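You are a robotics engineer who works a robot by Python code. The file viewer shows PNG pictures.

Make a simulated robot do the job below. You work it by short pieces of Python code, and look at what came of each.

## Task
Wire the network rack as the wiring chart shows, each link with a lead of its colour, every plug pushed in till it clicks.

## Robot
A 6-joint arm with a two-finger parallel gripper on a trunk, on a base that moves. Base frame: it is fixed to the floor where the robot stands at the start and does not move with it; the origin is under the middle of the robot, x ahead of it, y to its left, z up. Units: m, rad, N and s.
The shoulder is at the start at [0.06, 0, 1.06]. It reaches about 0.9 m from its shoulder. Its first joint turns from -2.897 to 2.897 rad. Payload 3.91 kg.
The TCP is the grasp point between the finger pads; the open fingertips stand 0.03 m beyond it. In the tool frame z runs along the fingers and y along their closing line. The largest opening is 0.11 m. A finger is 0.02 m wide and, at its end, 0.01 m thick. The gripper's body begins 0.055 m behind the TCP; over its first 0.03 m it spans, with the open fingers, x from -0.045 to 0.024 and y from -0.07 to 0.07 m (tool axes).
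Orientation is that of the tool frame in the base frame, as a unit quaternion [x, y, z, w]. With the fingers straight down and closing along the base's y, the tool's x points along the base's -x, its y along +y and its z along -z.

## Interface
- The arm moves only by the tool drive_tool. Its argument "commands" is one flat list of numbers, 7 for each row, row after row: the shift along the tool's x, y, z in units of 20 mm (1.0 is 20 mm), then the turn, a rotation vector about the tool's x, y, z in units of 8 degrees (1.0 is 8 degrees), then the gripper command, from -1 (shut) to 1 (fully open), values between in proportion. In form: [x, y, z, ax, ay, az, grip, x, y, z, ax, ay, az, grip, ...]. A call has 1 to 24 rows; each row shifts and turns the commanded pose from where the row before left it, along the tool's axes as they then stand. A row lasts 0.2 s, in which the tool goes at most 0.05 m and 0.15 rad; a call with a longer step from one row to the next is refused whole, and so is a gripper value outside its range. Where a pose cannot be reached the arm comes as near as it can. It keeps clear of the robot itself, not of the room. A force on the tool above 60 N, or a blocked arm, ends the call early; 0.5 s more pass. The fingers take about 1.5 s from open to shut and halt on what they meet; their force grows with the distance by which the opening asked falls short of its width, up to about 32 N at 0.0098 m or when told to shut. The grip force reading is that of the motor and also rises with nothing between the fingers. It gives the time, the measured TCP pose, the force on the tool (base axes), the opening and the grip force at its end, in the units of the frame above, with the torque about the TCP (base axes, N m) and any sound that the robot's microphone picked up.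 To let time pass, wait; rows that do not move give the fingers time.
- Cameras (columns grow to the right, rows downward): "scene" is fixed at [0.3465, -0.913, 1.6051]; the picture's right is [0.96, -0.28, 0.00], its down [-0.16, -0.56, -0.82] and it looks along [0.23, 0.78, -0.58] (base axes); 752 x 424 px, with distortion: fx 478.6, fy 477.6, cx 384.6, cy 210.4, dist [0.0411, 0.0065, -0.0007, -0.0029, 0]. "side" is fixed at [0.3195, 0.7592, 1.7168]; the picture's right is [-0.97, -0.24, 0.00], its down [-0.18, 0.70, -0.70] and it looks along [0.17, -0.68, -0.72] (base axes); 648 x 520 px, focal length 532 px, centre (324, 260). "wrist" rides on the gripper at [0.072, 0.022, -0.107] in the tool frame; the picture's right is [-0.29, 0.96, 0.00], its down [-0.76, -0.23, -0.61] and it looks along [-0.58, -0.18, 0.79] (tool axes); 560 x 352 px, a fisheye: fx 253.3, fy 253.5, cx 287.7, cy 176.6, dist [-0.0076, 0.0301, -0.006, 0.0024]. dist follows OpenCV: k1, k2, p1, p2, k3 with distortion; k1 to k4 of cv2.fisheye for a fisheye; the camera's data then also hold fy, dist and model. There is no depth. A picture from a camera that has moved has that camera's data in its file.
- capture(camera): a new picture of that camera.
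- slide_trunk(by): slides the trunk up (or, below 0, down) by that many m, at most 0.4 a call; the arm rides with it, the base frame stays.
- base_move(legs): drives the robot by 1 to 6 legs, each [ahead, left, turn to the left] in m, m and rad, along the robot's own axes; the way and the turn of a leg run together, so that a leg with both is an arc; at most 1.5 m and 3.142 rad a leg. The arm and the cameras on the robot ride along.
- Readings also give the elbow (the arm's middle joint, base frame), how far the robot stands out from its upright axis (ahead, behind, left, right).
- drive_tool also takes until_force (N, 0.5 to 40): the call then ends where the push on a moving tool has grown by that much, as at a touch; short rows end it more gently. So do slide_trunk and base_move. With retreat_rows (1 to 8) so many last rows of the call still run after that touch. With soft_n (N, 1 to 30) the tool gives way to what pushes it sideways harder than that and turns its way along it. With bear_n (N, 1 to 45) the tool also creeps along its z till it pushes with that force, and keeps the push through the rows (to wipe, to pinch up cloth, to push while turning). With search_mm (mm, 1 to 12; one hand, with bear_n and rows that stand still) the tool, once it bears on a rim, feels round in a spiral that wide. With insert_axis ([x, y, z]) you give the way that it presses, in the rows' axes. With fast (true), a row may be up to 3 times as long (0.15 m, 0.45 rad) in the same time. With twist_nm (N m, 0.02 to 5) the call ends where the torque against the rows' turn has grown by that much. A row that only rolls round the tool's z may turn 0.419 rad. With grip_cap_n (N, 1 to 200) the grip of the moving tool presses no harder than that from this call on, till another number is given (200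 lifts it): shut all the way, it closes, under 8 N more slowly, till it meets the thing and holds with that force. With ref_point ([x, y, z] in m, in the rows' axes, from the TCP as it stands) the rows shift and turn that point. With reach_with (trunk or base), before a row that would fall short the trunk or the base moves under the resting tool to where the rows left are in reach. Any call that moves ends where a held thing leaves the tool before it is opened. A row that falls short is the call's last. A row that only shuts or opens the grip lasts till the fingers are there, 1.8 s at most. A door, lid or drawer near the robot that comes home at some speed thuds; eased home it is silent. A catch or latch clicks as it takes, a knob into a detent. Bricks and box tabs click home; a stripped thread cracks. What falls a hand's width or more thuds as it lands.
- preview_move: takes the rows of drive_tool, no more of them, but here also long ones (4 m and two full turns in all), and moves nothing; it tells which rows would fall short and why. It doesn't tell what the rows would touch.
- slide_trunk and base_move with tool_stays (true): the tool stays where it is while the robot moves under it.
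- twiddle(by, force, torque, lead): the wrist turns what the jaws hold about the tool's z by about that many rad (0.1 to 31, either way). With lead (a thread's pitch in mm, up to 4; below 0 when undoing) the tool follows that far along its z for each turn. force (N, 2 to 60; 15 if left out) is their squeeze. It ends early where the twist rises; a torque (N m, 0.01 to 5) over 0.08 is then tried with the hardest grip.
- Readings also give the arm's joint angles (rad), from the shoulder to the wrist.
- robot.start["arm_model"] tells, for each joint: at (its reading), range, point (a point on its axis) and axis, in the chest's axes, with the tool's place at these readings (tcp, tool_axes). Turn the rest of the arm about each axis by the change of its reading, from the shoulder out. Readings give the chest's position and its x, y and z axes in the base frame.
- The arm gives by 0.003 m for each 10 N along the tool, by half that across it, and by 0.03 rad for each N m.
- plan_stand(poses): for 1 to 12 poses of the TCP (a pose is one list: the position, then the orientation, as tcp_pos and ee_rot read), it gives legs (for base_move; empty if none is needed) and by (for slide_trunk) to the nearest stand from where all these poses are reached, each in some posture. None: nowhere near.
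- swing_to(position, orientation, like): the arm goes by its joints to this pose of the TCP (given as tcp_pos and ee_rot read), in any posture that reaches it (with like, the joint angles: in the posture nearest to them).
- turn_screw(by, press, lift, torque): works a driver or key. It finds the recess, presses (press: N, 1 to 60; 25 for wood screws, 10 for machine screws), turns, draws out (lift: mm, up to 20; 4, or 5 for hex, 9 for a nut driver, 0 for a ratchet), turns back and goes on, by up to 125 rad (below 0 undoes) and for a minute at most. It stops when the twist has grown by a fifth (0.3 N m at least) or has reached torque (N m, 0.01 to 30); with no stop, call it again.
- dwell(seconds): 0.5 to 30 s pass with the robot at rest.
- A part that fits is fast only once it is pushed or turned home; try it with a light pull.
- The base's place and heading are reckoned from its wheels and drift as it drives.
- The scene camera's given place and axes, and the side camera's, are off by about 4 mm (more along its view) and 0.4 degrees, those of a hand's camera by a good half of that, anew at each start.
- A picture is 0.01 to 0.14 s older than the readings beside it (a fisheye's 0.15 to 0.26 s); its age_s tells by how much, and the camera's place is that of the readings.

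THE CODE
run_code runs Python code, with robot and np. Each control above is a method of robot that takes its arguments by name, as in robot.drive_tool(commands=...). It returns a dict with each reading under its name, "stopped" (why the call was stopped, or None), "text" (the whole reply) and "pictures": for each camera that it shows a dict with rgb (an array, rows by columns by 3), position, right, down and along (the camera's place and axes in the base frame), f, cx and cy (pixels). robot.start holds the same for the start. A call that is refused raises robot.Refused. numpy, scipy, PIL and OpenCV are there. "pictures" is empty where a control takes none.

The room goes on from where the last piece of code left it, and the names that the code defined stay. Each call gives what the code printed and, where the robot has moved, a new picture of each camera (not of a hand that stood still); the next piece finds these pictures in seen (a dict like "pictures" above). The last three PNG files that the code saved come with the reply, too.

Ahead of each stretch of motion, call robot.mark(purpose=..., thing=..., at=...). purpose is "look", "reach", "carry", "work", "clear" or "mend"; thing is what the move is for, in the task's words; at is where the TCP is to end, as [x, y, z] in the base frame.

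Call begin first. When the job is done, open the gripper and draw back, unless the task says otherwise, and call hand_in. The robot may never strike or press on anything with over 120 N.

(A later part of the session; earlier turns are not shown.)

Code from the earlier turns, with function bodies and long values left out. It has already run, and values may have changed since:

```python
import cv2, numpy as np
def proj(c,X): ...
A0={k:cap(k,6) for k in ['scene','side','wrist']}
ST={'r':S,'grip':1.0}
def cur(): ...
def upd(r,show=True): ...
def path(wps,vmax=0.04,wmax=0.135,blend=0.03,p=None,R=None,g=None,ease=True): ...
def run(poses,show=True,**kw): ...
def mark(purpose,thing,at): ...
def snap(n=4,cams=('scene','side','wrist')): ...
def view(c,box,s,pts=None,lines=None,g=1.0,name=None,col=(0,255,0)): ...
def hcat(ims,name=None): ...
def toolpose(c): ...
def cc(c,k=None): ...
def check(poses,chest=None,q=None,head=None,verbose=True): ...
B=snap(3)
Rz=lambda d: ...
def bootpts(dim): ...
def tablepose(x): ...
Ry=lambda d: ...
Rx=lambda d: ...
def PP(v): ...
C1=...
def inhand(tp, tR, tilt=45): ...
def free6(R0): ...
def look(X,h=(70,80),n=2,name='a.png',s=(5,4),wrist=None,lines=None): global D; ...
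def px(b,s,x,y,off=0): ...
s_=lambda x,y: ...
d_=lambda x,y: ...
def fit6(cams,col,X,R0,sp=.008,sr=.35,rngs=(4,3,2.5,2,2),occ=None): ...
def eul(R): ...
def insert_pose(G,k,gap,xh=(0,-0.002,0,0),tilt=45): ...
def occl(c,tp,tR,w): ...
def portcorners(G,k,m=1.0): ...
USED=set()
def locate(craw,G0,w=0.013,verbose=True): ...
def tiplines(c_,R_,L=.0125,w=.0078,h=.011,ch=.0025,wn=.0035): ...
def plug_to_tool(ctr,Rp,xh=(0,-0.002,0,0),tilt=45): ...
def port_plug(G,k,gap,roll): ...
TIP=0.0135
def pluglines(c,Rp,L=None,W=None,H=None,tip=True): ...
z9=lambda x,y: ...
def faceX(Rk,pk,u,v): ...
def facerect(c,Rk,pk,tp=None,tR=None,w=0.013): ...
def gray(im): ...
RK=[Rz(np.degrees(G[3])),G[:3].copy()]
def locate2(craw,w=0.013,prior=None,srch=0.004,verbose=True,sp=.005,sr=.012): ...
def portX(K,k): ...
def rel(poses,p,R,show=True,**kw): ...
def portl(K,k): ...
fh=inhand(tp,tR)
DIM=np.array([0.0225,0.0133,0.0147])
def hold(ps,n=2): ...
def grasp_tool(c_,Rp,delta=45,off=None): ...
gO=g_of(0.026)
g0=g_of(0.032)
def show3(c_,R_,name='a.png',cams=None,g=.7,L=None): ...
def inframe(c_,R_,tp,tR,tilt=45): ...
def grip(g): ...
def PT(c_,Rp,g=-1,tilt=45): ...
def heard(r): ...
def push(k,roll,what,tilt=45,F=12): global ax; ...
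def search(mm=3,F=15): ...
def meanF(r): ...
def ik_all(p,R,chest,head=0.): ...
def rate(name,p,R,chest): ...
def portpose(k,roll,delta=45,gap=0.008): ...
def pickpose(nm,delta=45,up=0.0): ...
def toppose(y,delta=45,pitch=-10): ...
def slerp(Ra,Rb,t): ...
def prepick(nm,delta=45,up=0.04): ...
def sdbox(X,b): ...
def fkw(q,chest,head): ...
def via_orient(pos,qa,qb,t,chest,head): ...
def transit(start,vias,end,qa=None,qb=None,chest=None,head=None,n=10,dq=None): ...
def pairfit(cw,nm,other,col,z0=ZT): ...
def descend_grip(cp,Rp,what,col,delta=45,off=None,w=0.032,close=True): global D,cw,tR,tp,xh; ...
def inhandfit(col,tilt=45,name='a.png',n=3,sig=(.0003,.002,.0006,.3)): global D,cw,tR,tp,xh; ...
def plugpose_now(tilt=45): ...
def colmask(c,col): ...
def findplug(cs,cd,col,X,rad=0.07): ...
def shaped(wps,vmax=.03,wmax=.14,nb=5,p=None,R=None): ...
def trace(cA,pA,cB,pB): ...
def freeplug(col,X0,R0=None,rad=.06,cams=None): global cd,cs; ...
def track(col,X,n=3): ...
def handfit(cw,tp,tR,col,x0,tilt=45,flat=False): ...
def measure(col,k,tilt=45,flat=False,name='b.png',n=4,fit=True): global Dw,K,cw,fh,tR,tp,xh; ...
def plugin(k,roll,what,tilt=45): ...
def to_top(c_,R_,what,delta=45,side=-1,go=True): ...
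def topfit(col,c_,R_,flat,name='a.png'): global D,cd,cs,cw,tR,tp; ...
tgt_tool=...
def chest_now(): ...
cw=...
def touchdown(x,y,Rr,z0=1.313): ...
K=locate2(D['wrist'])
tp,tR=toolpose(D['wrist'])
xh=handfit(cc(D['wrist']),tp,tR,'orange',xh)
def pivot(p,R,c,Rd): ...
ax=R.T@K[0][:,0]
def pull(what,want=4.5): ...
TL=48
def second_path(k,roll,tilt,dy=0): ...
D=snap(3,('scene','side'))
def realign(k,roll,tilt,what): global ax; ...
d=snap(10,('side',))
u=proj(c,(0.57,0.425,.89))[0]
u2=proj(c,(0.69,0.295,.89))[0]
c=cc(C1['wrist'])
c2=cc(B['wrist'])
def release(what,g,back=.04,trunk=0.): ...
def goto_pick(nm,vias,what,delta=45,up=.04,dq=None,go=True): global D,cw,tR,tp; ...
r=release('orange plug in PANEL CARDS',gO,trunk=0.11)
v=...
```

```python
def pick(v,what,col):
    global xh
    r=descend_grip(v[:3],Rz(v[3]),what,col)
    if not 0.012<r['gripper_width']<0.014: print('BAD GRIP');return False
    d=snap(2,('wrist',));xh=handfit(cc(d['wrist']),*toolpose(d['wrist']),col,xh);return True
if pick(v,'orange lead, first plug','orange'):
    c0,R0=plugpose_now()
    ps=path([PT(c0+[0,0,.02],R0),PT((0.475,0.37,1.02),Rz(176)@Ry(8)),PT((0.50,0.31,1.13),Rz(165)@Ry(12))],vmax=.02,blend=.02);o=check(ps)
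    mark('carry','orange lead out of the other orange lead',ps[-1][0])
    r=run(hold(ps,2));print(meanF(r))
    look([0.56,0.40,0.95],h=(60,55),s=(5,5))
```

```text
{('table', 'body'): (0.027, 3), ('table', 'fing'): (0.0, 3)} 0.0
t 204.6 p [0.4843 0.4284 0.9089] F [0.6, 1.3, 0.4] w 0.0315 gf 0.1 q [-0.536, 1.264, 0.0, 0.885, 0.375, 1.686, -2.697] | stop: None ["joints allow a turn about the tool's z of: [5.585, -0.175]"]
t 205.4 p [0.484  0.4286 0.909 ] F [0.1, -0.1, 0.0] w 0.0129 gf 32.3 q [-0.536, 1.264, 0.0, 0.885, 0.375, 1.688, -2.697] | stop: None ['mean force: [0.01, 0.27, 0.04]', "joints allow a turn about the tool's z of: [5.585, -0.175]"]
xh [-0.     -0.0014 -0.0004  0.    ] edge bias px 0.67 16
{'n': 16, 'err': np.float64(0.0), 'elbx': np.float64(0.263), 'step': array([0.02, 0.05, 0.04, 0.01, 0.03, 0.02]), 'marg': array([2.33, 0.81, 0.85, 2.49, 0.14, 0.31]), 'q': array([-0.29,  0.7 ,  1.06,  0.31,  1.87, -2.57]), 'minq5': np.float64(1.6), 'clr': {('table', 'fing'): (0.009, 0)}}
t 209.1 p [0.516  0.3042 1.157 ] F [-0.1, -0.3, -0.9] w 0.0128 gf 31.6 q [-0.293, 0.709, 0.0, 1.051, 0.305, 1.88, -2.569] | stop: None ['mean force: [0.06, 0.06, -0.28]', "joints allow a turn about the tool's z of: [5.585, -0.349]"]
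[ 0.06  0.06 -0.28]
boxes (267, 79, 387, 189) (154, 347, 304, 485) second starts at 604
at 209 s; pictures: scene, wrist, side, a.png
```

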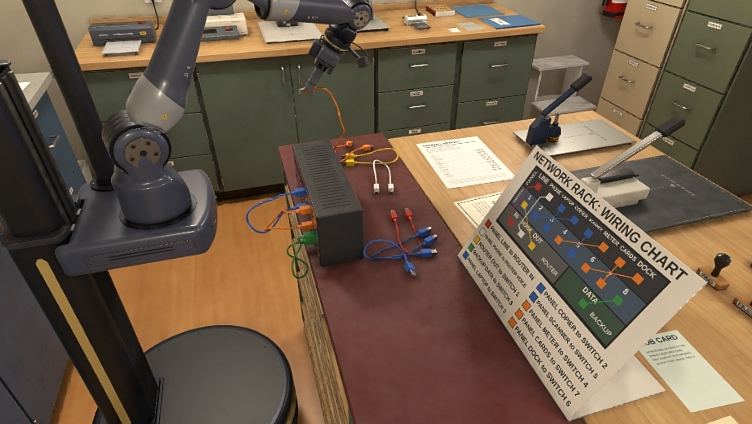

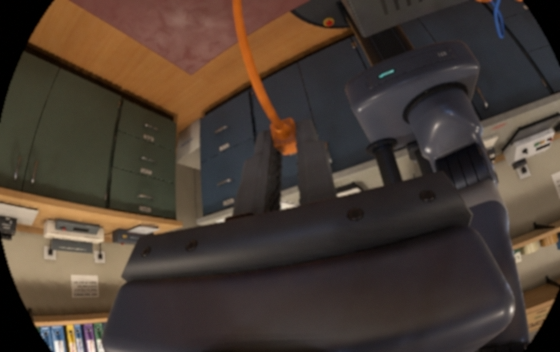

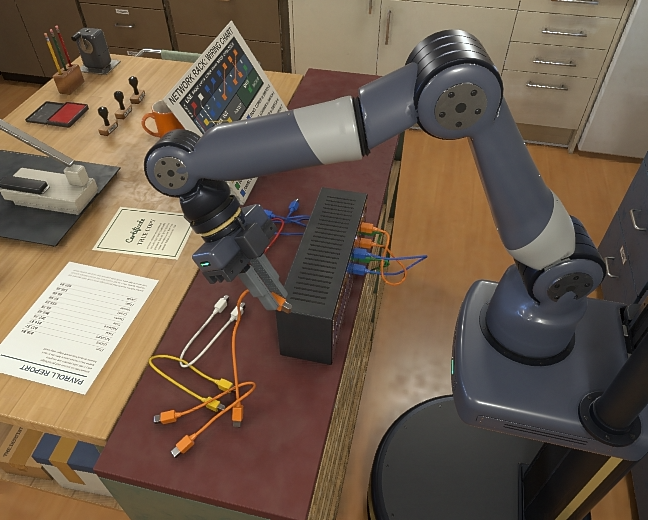

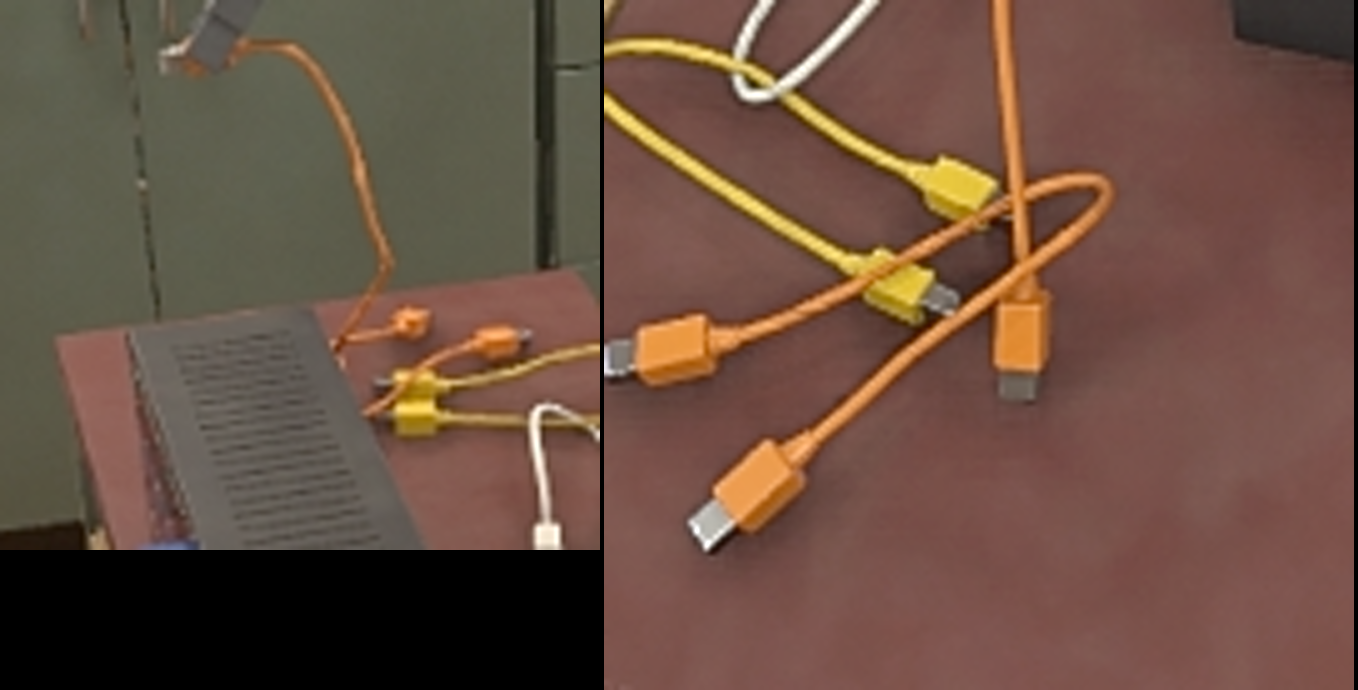

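```python
ps=shaped([PT((0.525,0.385,1.17),Rz(150)@Ry(12)),PT((0.54,0.41,1.25),Rz(130)@Ry(8))],vmax=.016);o=check(ps)
mark('carry','orange lead out of the other orange lead',ps[-1][0])
r=run(hold(ps,3));print(meanF(r))
look([0.57,0.39,0.97],h=(55,50),s=(5,5),n=1)
```

```text
{'n': 15, 'err': np.float64(0.0), 'elbx': np.float64(0.263), 'step': array([0.01, 0.01, 0.04, 0.03, 0.  , 0.08]), 'marg': array([2.51, 1.31, 0.68, 2.23, 0.1 , 0.45]), 'q': array([-0.33,  0.71,  0.72,  0.64,  1.9 , -1.78]), 'minq5': np.float64(1.78), 'clr': {}}
t 212.8 p [0.5511 0.395  1.2772] F [0.9, 0.3, -0.7] w 0.0128 gf 32.0 q [-0.333, 0.705, 0.0, 0.717, 0.641, 1.897, -1.773] | stop: None ['mean force: [-0.21, 0.08, -0.25]', "joints allow a turn about the tool's z of: [4.712, -1.222]"]
[-0.21  0.08 -0.25]
boxes (276, 79, 386, 179) (155, 340, 292, 465) second starts at 554
at 213 s; pictures: scene, wrist, side, a.png
```

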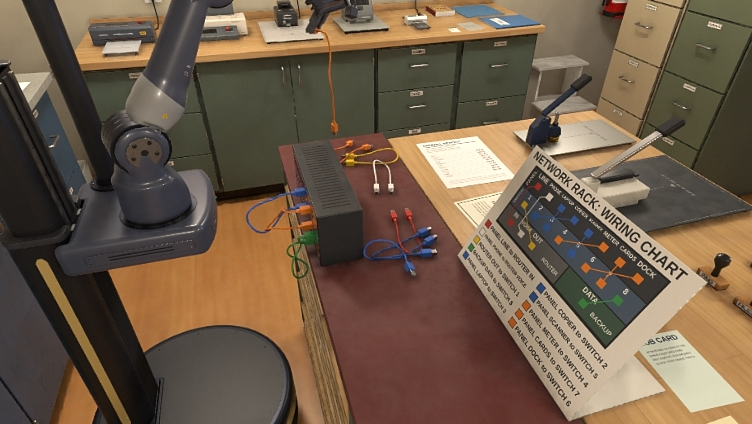

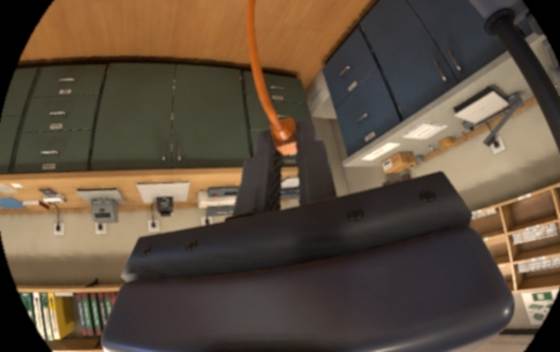

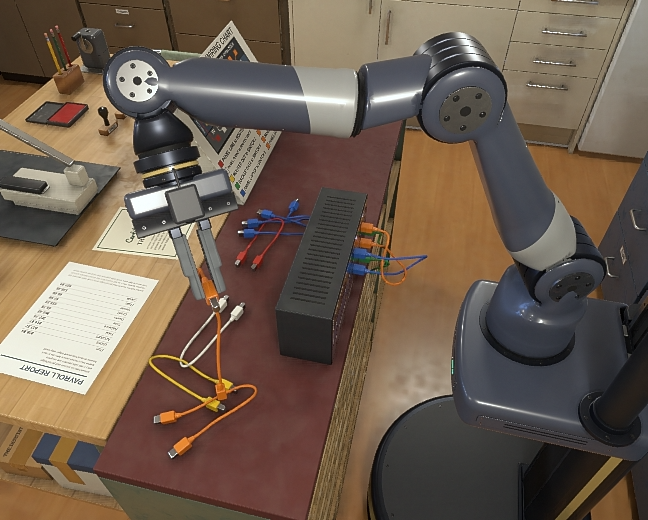

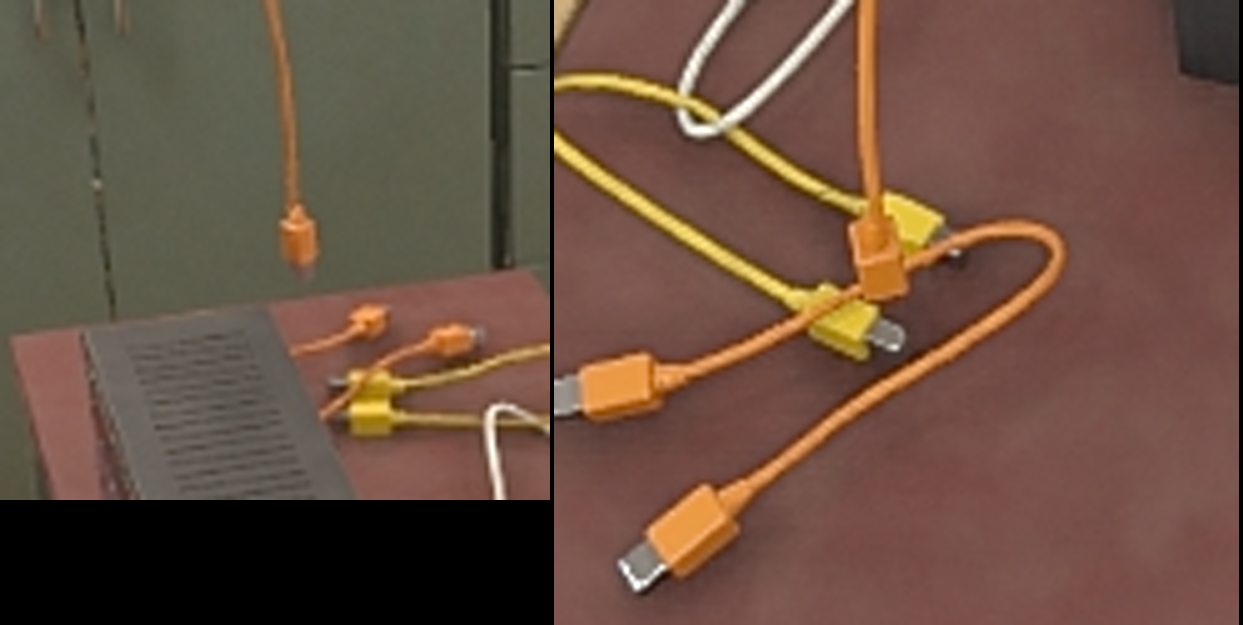

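```python
Rr=Rx(90);c0,R0=plugpose_now()
w=[PT((0.565,0.31,1.335),slerp(R0,Rr,.3)),PT((0.575,0.13,1.335),slerp(R0,Rr,.67)),PT((0.578,-0.045,1.333),Rr)]
ps=shaped(w,vmax=.03,wmax=.125);o=check(ps)
if o['err']<1e-3 and len(ps)<=24:
    mark('carry','orange lead to PANEL DOCK',ps[-1][0])
    r=run(ps);track('orange',[.52,-.03,1.06])
```

```text
{'n': 26, 'err': np.float64(0.0), 'elbx': np.float64(0.151), 'step': array([0.06, 0.02, 0.06, 0.08, 0.04, 0.09]), 'marg': array([2.02, 1.36, 0.69, 1.3 , 0.04, 1.24]), 'q': array([ 0.84,  0.47,  1.41,  1.56,  1.62, -0.31]), 'minq5': np.float64(1.52), 'clr': {}}
at 213 s; pictures: none, as the robot has not moved
```

```python
ps=shaped(w,vmax=.033,wmax=.142);o=check(ps)
if o['err']<1e-3 and len(ps)<=24:
    mark('carry','orange lead to PANEL DOCK',ps[-1][0])
    r=run(ps);track('orange',[.52,-.03,1.06])
```

```text
{'n': 23, 'err': np.float64(0.0), 'elbx': np.float64(0.151), 'step': array([0.07, 0.02, 0.07, 0.09, 0.04, 0.1 ]), 'marg': array([2.02, 1.36, 0.69, 1.3 , 0.04, 1.24]), 'q': array([ 0.84,  0.47,  1.41,  1.56,  1.62, -0.31]), 'minq5': np.float64(1.52), 'clr': {}}
t 218.7 p [ 0.5572 -0.0649  1.3313] F [-0.5, -0.6, -0.6] w 0.0128 gf 31.6 q [0.829, 0.466, 0.0, 1.424, 1.56, 1.613, -0.321] | stop: None ["joints allow a turn about the tool's z of: [3.316, -2.618]"]
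219.2 [ 0.5191 -0.0184  1.0592] [0.7406 0.8494]
220.0 [ 0.5224 -0.0238  1.0567] [0.6946 0.791 ]
220.7 [ 0.5224 -0.0254  1.0578] [0.529  0.6023]
at 221 s; pictures: scene, wrist, side
```

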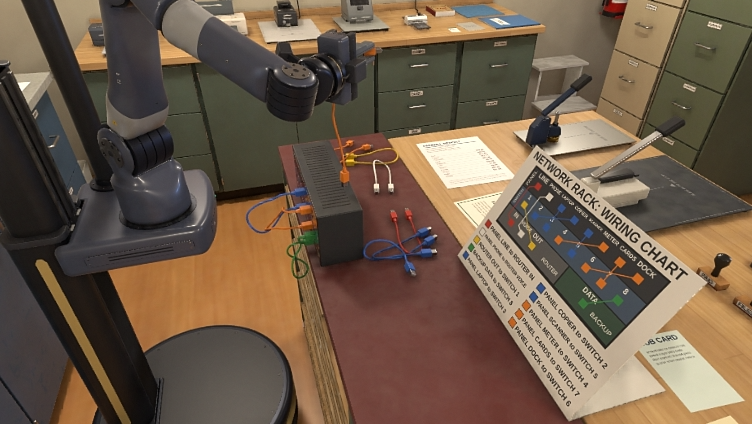

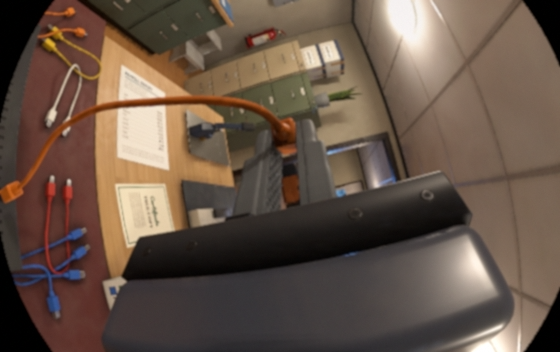

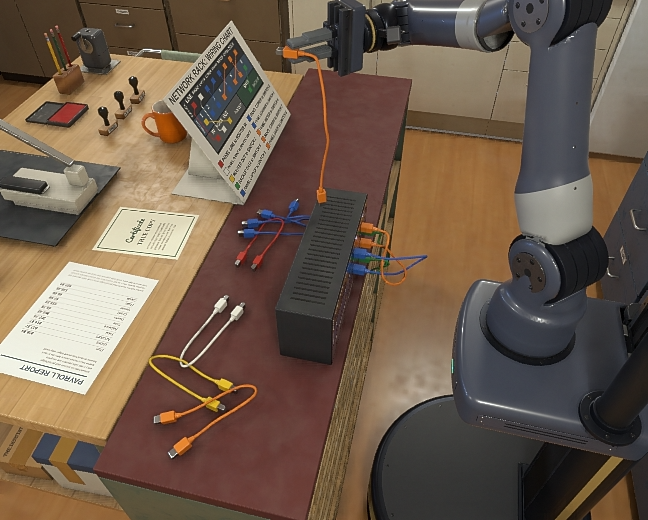

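```python
def hangfit(col,X0,name='b.png'):
    d=snap(1);cs,cd,cw=cc(d['scene']),cc(d['side']),cc(d['wrist']);X,e=findplug(cs,cd,col,np.array(X0))
    best=None
    for a in(-30,0,30):
        c_,R_,o=fit6([cs,cd,cw],col,X,Rz(a)@Ry(85),rngs=(4,3,2,2));sc_=o['med']*30-sum(o['n'])*.2
        if best is None or sc_<best[0]:best=(sc_,c_,R_,o)
    _,c_,R_,o=best;print('hanging',c_,'axis',R_[:,0],'turn',round(np.degrees(np.arctan2(-R_[0,1],R_[1,1])),1),round(o['med'],2),o['n'])
    show3(c_,R_,name,cams=(cw,cs,cd),L=[np.array([c_,c_])])
hangfit('orange',[.52,-.025,1.058])
ps=shaped([PT((0.583,-0.045,1.322),Rr),PT((0.583,-0.045,1.30),Rr),PT((0.563,-0.045,1.26),Rr),PT((0.52,-0.047,1.19),Rr),PT((0.455,-0.056,1.125),Rr),PT((0.405,-0.068,1.10),Rr)],vmax=.018);check(ps)
mark('carry','orange lead to PANEL DOCK',ps[-1][0]-[0,0,.11])
r=run(ps)
r=upd(robot.slide_trunk(by=-0.105))
upd(robot.dwell(seconds=0.5),False)
look([0.46,-0.03,1.0],h=(40,35),s=(7,5.6))
c_,R_=freeplug('orange',[.50,-.02,1.03],rad=.035)
K=locate2(D['wrist'])
```

```text
hanging [ 0.5204 -0.0265  1.0591] axis [-0.0245 -0.0872 -0.9959] turn 25.0 0.07 [19, 21, 24]
{'n': 22, 'err': np.float64(0.0), 'elbx': np.float64(0.138), 'step': array([0.04, 0.02, 0.04, 0.04, 0.01, 0.05]), 'marg': array([1.63, 1.28, 0.81, 1.3 , 0.23, 1.91]), 'q': array([ 1.23,  0.78,  1.84,  1.19,  1.78, -1.09]), 'minq5': np.float64(1.51), 'clr': {}}
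t 225.4 p [ 0.3841 -0.0926  1.1012] F [0.1, 0.6, -0.3] w 0.0128 gf 31.8 q [1.225, 0.773, 0.0, 1.84, 1.187, 1.78, -1.082] | stop: None ["joints allow a turn about the tool's z of: [4.014, -1.92]"]
t 227.2 p [ 0.3824 -0.0922  0.9969] F [0.9, -0.4, -0.3] w 0.0128 gf 32.1 q [1.225, 0.777, 0.0, 1.838, 1.185, 1.78, -1.086] | stop: None []
boxes (278, 168, 358, 238) (300, 178, 400, 265) second starts at 564
free plug [ 0.4854 -0.0261  1.0303] [-18.8  -3.4  26.5] 0.08 [18, 22]
patches 6 shift [-0.001   0.0005  0.0001] rot [-0.0051  0.0019 -0.0067] med px 0.12
at 228 s; pictures: scene, wrist, side, b.png, a.png
```

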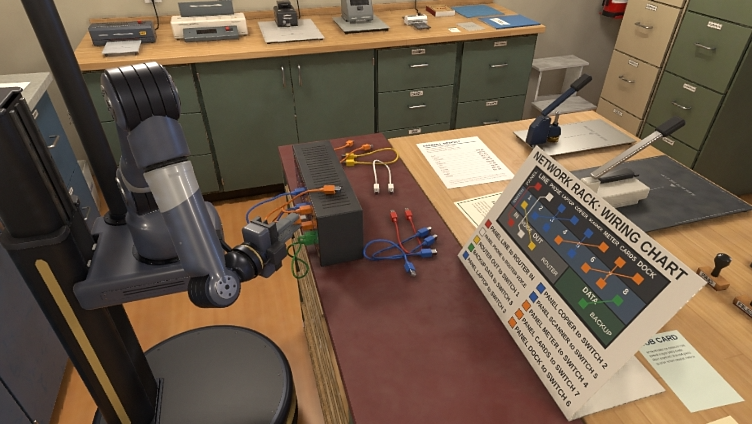

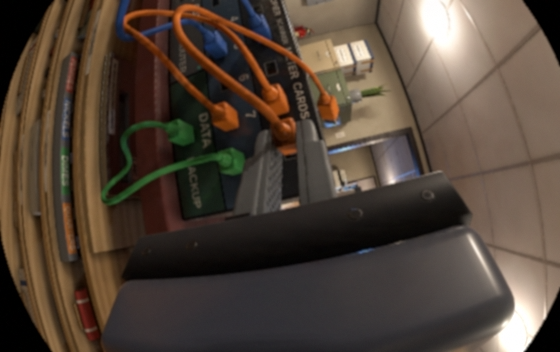

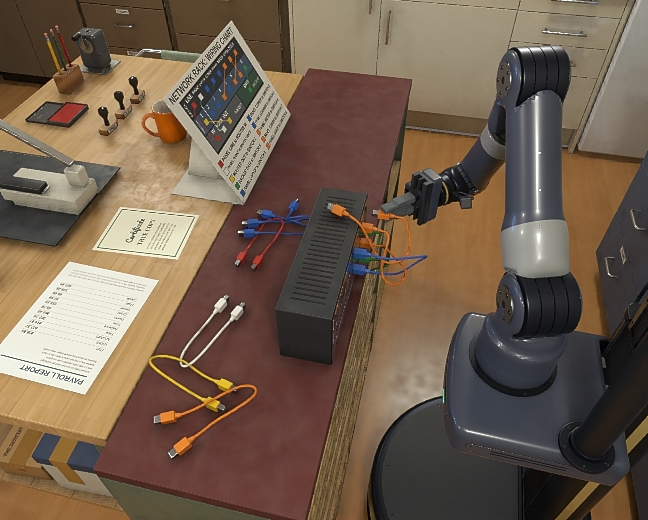

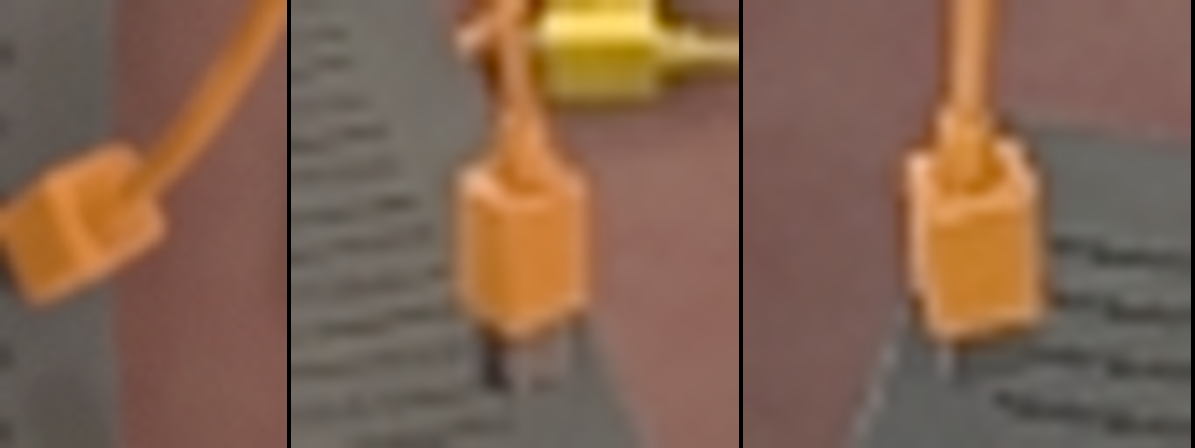

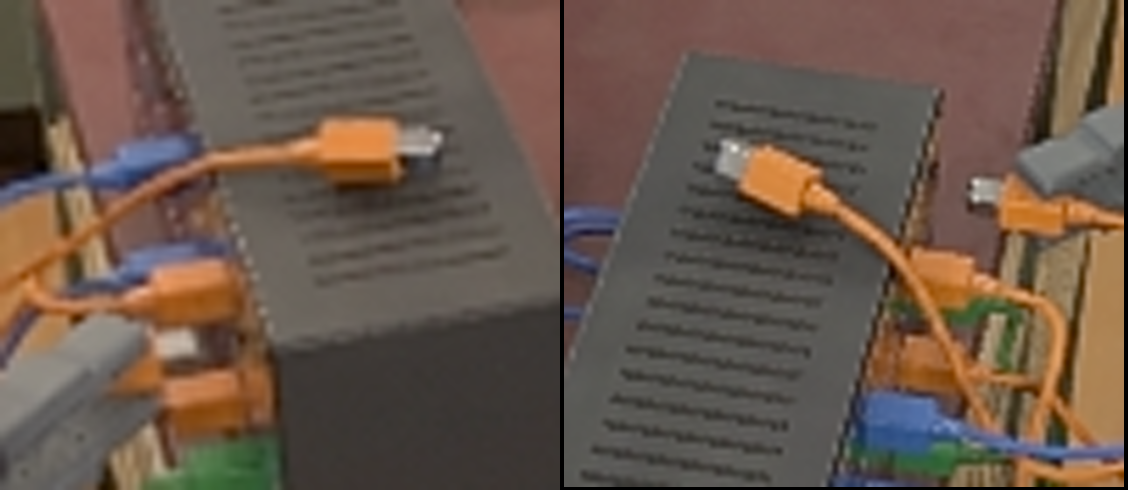

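```python
def push(k,roll,what,tilt=45,F=12):
    global ax
    g_now=-(K[0].T@(fh(xh)[0]+fh(xh)[1][:,0]*(TIP+DIM[0]/2)-portX(K,k)))[0];ga=max(g_now,0.005)
    gs=[ga,ga,ga-.0005,0.002,-0.002,-0.006,-0.010,-0.014,-0.018]
    ps=[(*tgt_tool(K,k,g_,roll,xh,tilt),-1) for g_ in gs]
    ax=ps[0][1].T@K[0][:,0];end=tgt_tool(K,k,-TIP,roll,xh,tilt)[0]
    mark('work',what,end)
    r=rel(ps,tp,tR,until_force=F);sh=(end-cur()[0])@K[0][:,0];print('short of home',round(sh,4),r['wrist_torque']);return r,sh
def plugin(k,roll,what,tilt=45):
    r,sh=push(k,roll,what,tilt)
    if not heard(r):
        if sh>0.011 and np.linalg.norm(r['contact_force'])<5: r=search()
        if not heard(r): print('NO SNAP');return False
    if pull(what)>2: USED.add(k);return True
    print('WEAK');return False
def approach(k,roll,col,what,tilt=45,flat=False,via=None):
    """from the picture in D to just in front of the port"""
    global xh,tp,tR
    tp,tR=toolpose(D['wrist']);xh=handfit(cc(D['wrist']),tp,tR,col,xh,tilt,flat)
    fin=tgt_tool(K,k,0.007,roll,xh,tilt)
    ps=path(([(fin[0]+via,fin[1],-1)] if via is not None else [])+[(*fin,-1)],vmax=.012,blend=.008,p=tp,R=tR)
    mark('carry',what,fin[0]);r=rel(hold(ps,3),tp,tR);print('F',meanF(r));measure(col,k,tilt,flat)
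    c_,R_=fh(xh);return K[0].T@(c_+R_[:,0]*(TIP+DIM[0]/2)-portX(K,k))
e=approach((0,7),90,'orange','orange lead to PANEL DOCK')
if np.abs(e[1:]).max()<.004: ok=plugin((0,7),90,'orange plug into PANEL DOCK');print(ok)
```

```text
xh [-0.     -0.0016 -0.0005  0.    ] edge bias px 0.92 16
t 228.7 p [ 0.3915 -0.0922  0.9913] F [0.4, -0.3, 0.7] w 0.0128 gf 32.0 q [1.206, 0.796, 0.0, 1.829, 1.201, 1.766, -1.093] | stop: None ['mean force: [0.39, 0.04, -0.39]', "joints allow a turn about the tool's z of: [4.014, -1.92]"]
F [ 0.39  0.04 -0.39]
patches 5 shift [-0.0005  0.0012  0.0007] rot [-0.0028 -0.0021 -0.0013] med px 0.15
xh [-0.     -0.0017 -0.0005  0.    ] edge bias px 0.89 16
tip-port [-0.0063 -0.0006  0.0005] [-0.6  0.3 90.1]
t 230.9 p [ 0.4103 -0.0916  0.9894] F [-7.6, 1.4, 2.3] w 0.0128 gf 31.9 q [1.154, 0.817, 0.0, 1.789, 1.234, 1.763, -1.079] | stop: None ["joints allow a turn about the tool's z of: [4.014, -1.92]"]
short of home 0.0006 [0.05, -0.04, 0.21]
NO SNAP
False
at 231 s; pictures: scene, wrist, side, b.png
```

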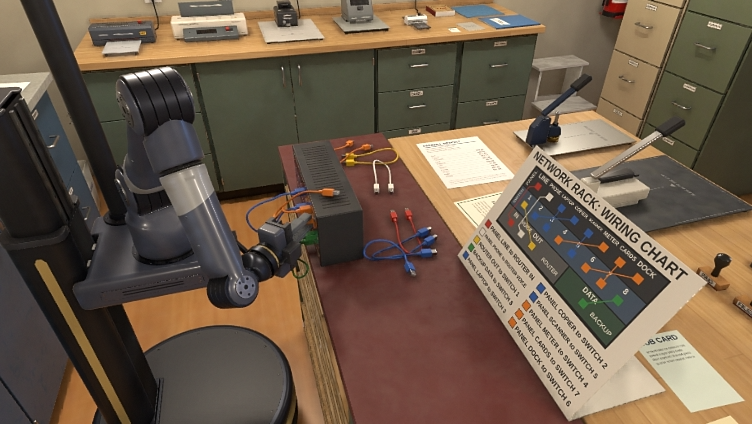

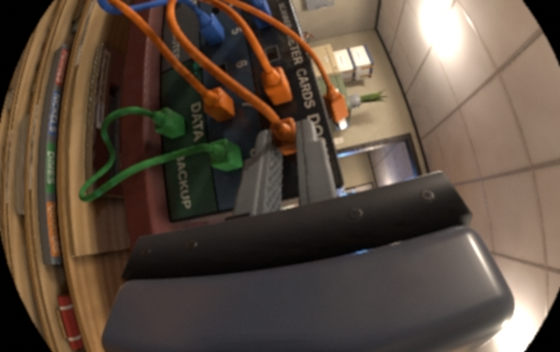

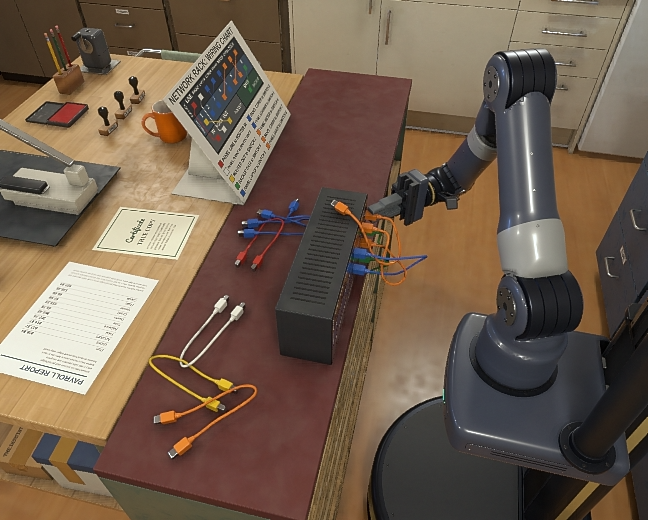

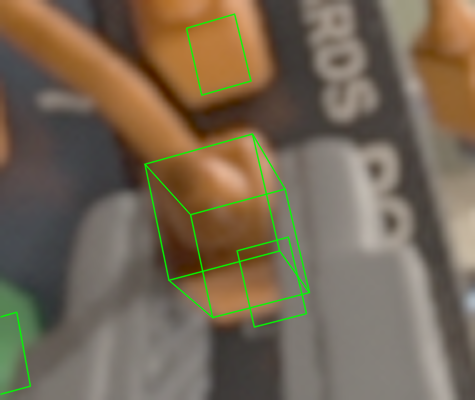

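```python
def press(what,mm=3,F=8):
    mark('work',what,cur()[0]+K[0][:,0]*.001)
    return upd(robot.drive_tool(commands=[*map(float,ax*mm/2000/0.02),0,0,0,-1]*2+[0,0,0,0,0,0,-1]*2,until_force=F))
r=press('orange plug into PANEL DOCK')
if heard(r):
    if pull('orange plug in PANEL DOCK')>2: USED.add((0,7))
look([0.46,-0.03,1.01],h=(25,22),s=(11,9),n=4)
c_,R_=freeplug('orange',[.485,-.026,1.03],rad=.025)
```

```text
t 231.8 p [ 0.4128 -0.0929  0.9899] F [-14.8, 0.7, 1.0] w 0.0128 gf 32.7 q [1.147, 0.819, 0.0, 1.785, 1.237, 1.761, -1.073] | stop: None ['mean force: [-14.66, 0.63, 0.19]', "joints allow a turn about the tool's z of: [4.014, -1.92]", 'heard: snap']
pull 0.007 F [-0.05  0.84 -2.17] moved [-0.0002  0.0004  0.0002] [] None
pull 0.0019 F [ 7.12  1.24 -2.28] moved [-0.0003  0.0005  0.0003] [] None
boxes (293, 177, 343, 221) (319, 190, 382, 245) second starts at 554
free plug [ 0.4803 -0.0356  1.0286] [-28.3  -5.1 -14.9] 0.14 [20, 21]
at 234 s; pictures: scene, wrist, side, a.png
```

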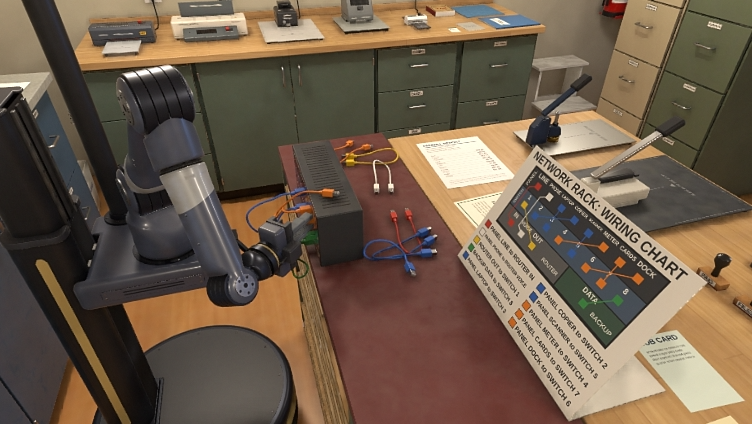

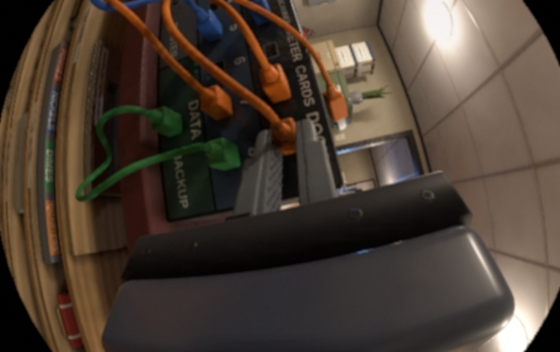

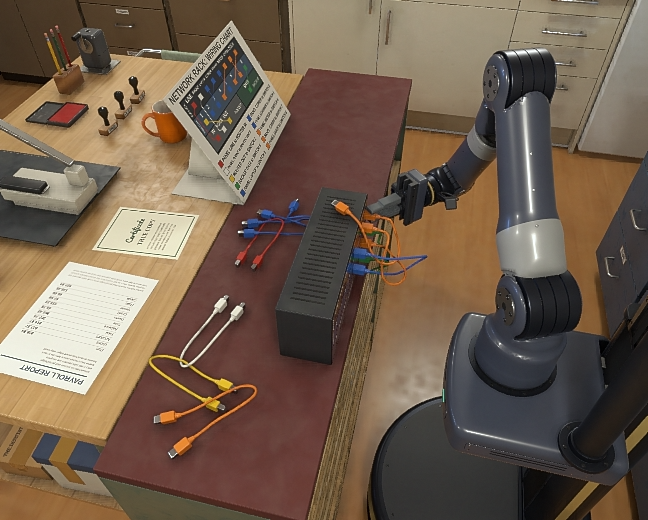

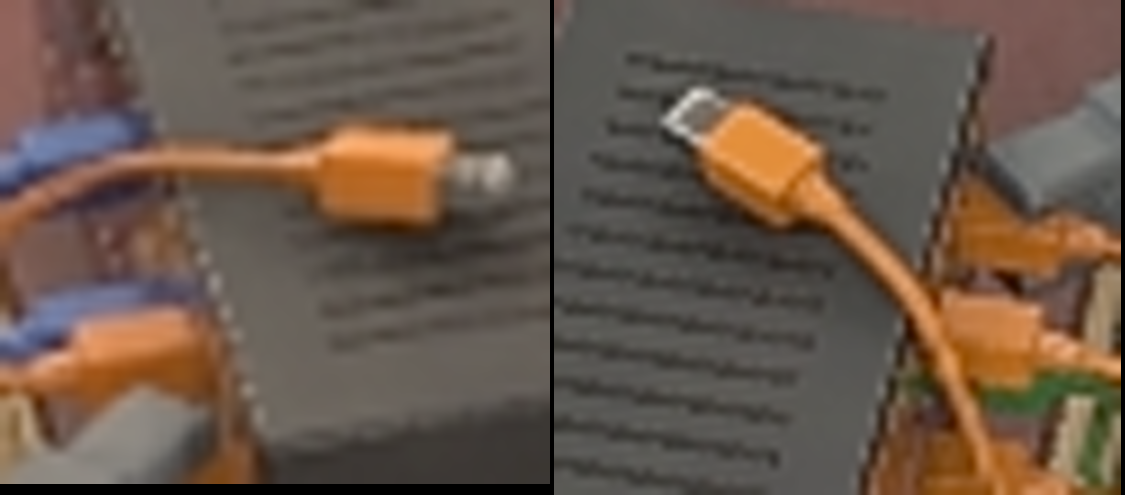

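```python
c_=np.array([0.4805,-0.0356,1.0286]);R_=Rz(-27)@Ry(-4)@Rx(-10)
ps=to_top(c_,R_,'orange lead',delta=54)
c2,R2=topfit('orange',c_,Rz(-28)@Ry(-5)@Rx(-15),True)
```

```text
{'n': 16, 'err': np.float64(0.0), 'elbx': np.float64(-0.007), 'step': array([0.17, 0.1 , 0.03, 0.38, 0.12, 0.38]), 'marg': array([1.61, 1.24, 0.67, 1.66, 0.23, 1.93]), 'q': array([ 0.21, -0.08,  1.99, -0.53,  0.65,  0.55]), 'minq5': np.float64(0.53), 'clr': {('rack', 'fing'): (0.012, 0)}}
t 235.8 p [ 0.4123 -0.0908  0.9902] F [0.6, 0.1, -0.6] w 0.0258 gf 0.1 q [1.154, 0.806, 0.0, 1.801, 1.243, 1.749, -1.077] | stop: None ['mean force: [0.41, 0.14, 0.45]', "joints allow a turn about the tool's z of: [4.014, -1.92]"]
t 240.2 p [ 0.4544 -0.0211  1.0893] F [0.6, 0.6, -0.1] w 0.032 gf 0.0 q [0.227, -0.089, 0.0, 1.993, -0.496, 0.637, 0.504] | stop: None ['mean force: [-0.16, 0.26, 0.14]', "joints allow a turn about the tool's z of: [2.443, -3.491]"]
top fit [ 0.4787 -0.0344  1.0291] [-30.7   4.  -14.3] shift [-0.0018  0.0012  0.0005] 0.23 [56, 18, 15]
at 240 s; pictures: scene, wrist, side, a.png
```

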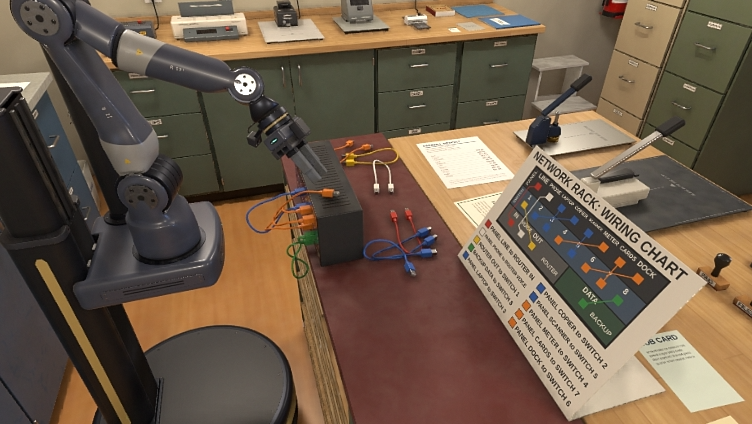

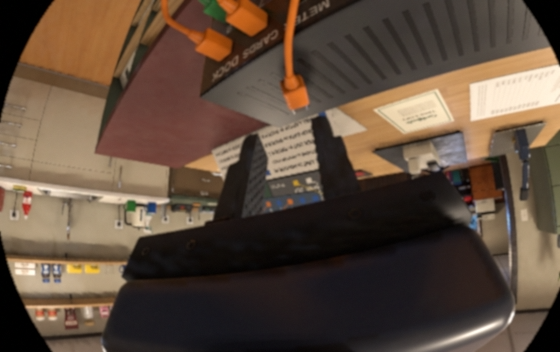

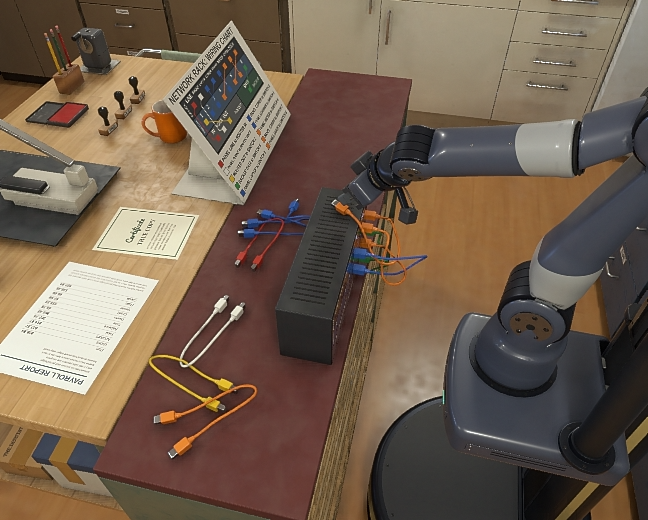

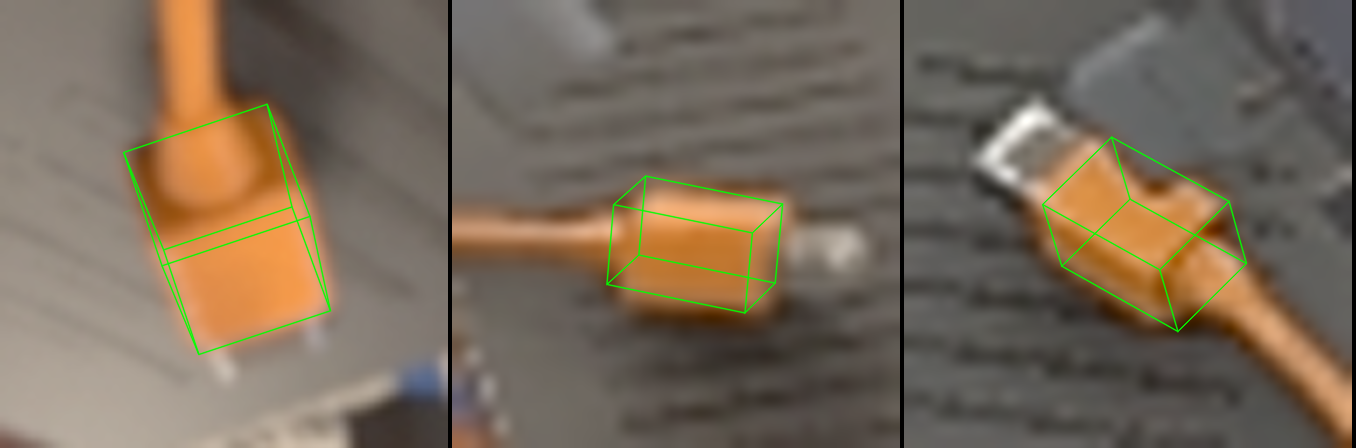

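```python
r=descend_grip([0.4795,-0.035,1.0288],Rz(-29)@Ry(-3)@Rx(-7),'orange lead, second plug','orange',delta=54,w=0.029)
TL=36
if 0.0138<r['gripper_width']<0.0155:
    c0,R0=plugpose_now(TL);X=portX(RK,(1,5))+[-.001,.001,0]
    fin=(*tgt_tool(K,(1,5),0.007,0,xh,TL),-1)
    ps=path([PT(c0+[-.005,.003,.02],R0,tilt=TL),PT((0.43,X[1]-.008,1.052),Rz(-8),tilt=TL),PT((0.408,X[1],1.025),Rz(0),tilt=TL),PT((0.408,X[1],0.99),Rz(0.5),tilt=TL)],vmax=.02,blend=.012);o=check(ps+[fin])
    mark('carry','orange lead to SWITCH 6',fin[0])
    r=run(hold(ps,3));print(meanF(r))
    look([0.40,0.0,0.97],h=(35,35),s=(7,6.4))
    K=locate2(D['wrist'])
```

```text
{('rack', 'fing'): (0.004, 3)} 0.0
t 241.3 p [ 0.4661 -0.0223  1.0521] F [-0.5, 0.1, 0.5] w 0.03 gf 0.0 q [0.229, 0.009, 0.0, 2.028, -0.578, 0.532, 0.665] | stop: None ["joints allow a turn about the tool's z of: [2.269, -3.665]"]
t 242.1 p [ 0.4661 -0.0223  1.0521] F [0.5, 0.8, -0.1] w 0.0149 gf 31.8 q [0.229, 0.009, 0.0, 2.028, -0.579, 0.531, 0.667] | stop: None ['mean force: [-0.15, 0.28, -0.13]', "joints allow a turn about the tool's z of: [2.269, -3.665]"]
{'n': 10, 'err': np.float64(0.0), 'elbx': np.float64(-0.029), 'step': array([0.1 , 0.13, 0.07, 0.29, 0.15, 0.38]), 'marg': array([2.24, 1.26, 0.34, 1.97, 1.3 , 1.64]), 'q': array([ 0.61,  0.  ,  2.31,  0.89,  0.45, -1.36]), 'minq5': np.float64(0.35), 'clr': {('rack', 'fing'): (0.014, 0)}}
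t 244.6 p [0.39   0.0027 1.0192] F [1.2, 0.3, 0.3] w 0.0149 gf 32.1 q [0.627, -0.134, 0.0, 2.232, 0.641, 0.616, -1.08] | stop: None ['mean force: [0.16, 0.29, -0.35]', "joints allow a turn about the tool's z of: [4.014, -1.92]"]
[ 0.16  0.29 -0.35]
boxes (256, 176, 326, 246) (333, 204, 420, 292) second starts at 494
patches 25 shift [-0.0011  0.0008 -0.0012] rot [-0.001  0.     0.003] med px 0.03
at 245 s; pictures: scene, wrist, side, a.png
```

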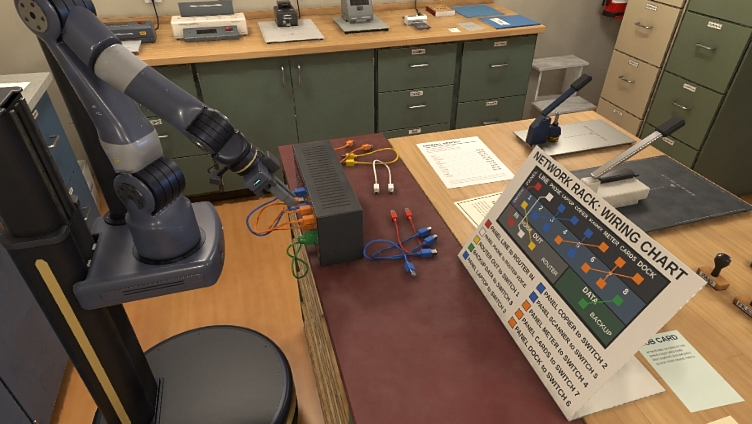

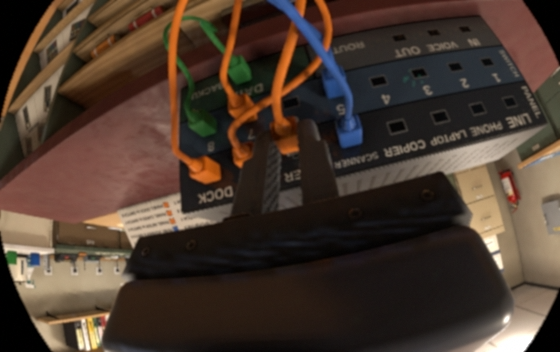

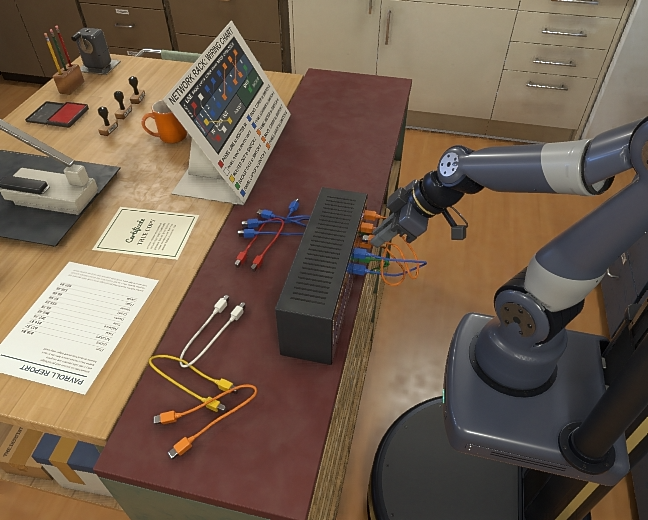

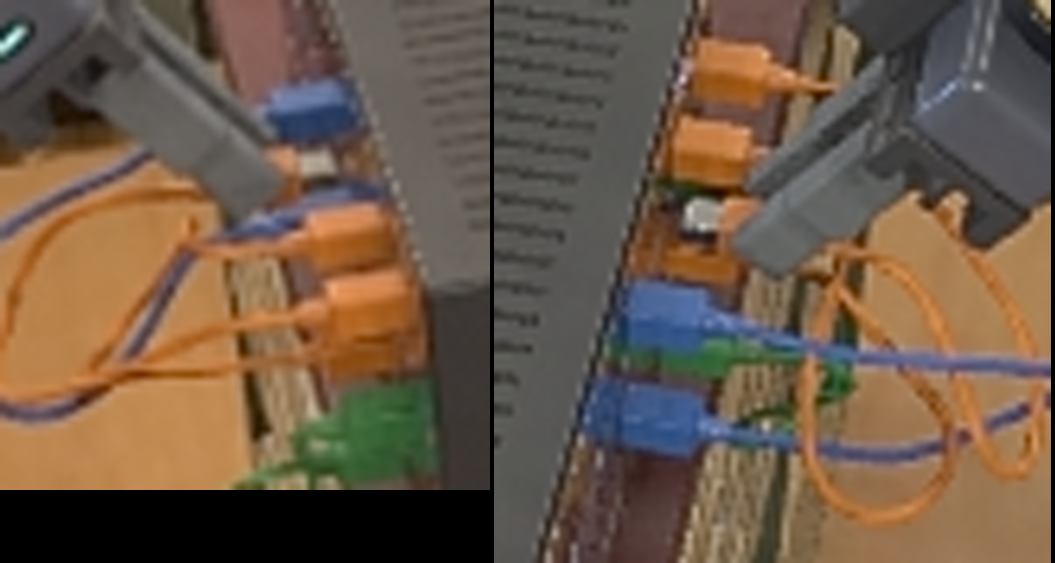

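```python
e=approach((1,5),0,'orange','orange lead to SWITCH 6',tilt=TL,flat=True)
print(ST['r']['wrist_torque'])
```

```text
xh [-0.     -0.0025 -0.0001  0.    ] edge bias px 0.14 23
t 246.3 p [0.3938 0.006  0.9693] F [0.0, -0.7, 1.0] w 0.0149 gf 32.5 q [0.607, 0.016, 0.0, 2.311, 0.909, 0.445, -1.386] | stop: None ['mean force: [0.18, -0.51, 1.03]', "joints allow a turn about the tool's z of: [4.363, -1.571]"]
F [ 0.18 -0.51  1.03]
patches 19 shift [-0.0022  0.0017 -0.    ] rot [0.001  0.0012 0.0018] med px 0.06
xh [-0.     -0.0026 -0.0001  0.    ] edge bias px 0.29 23
tip-port [-0.0058  0.0001 -0.0024] [0.3 0.1 0.1]
[0.0, 0.02, 0.01]
at 246 s; pictures: scene, wrist, side, b.png
```

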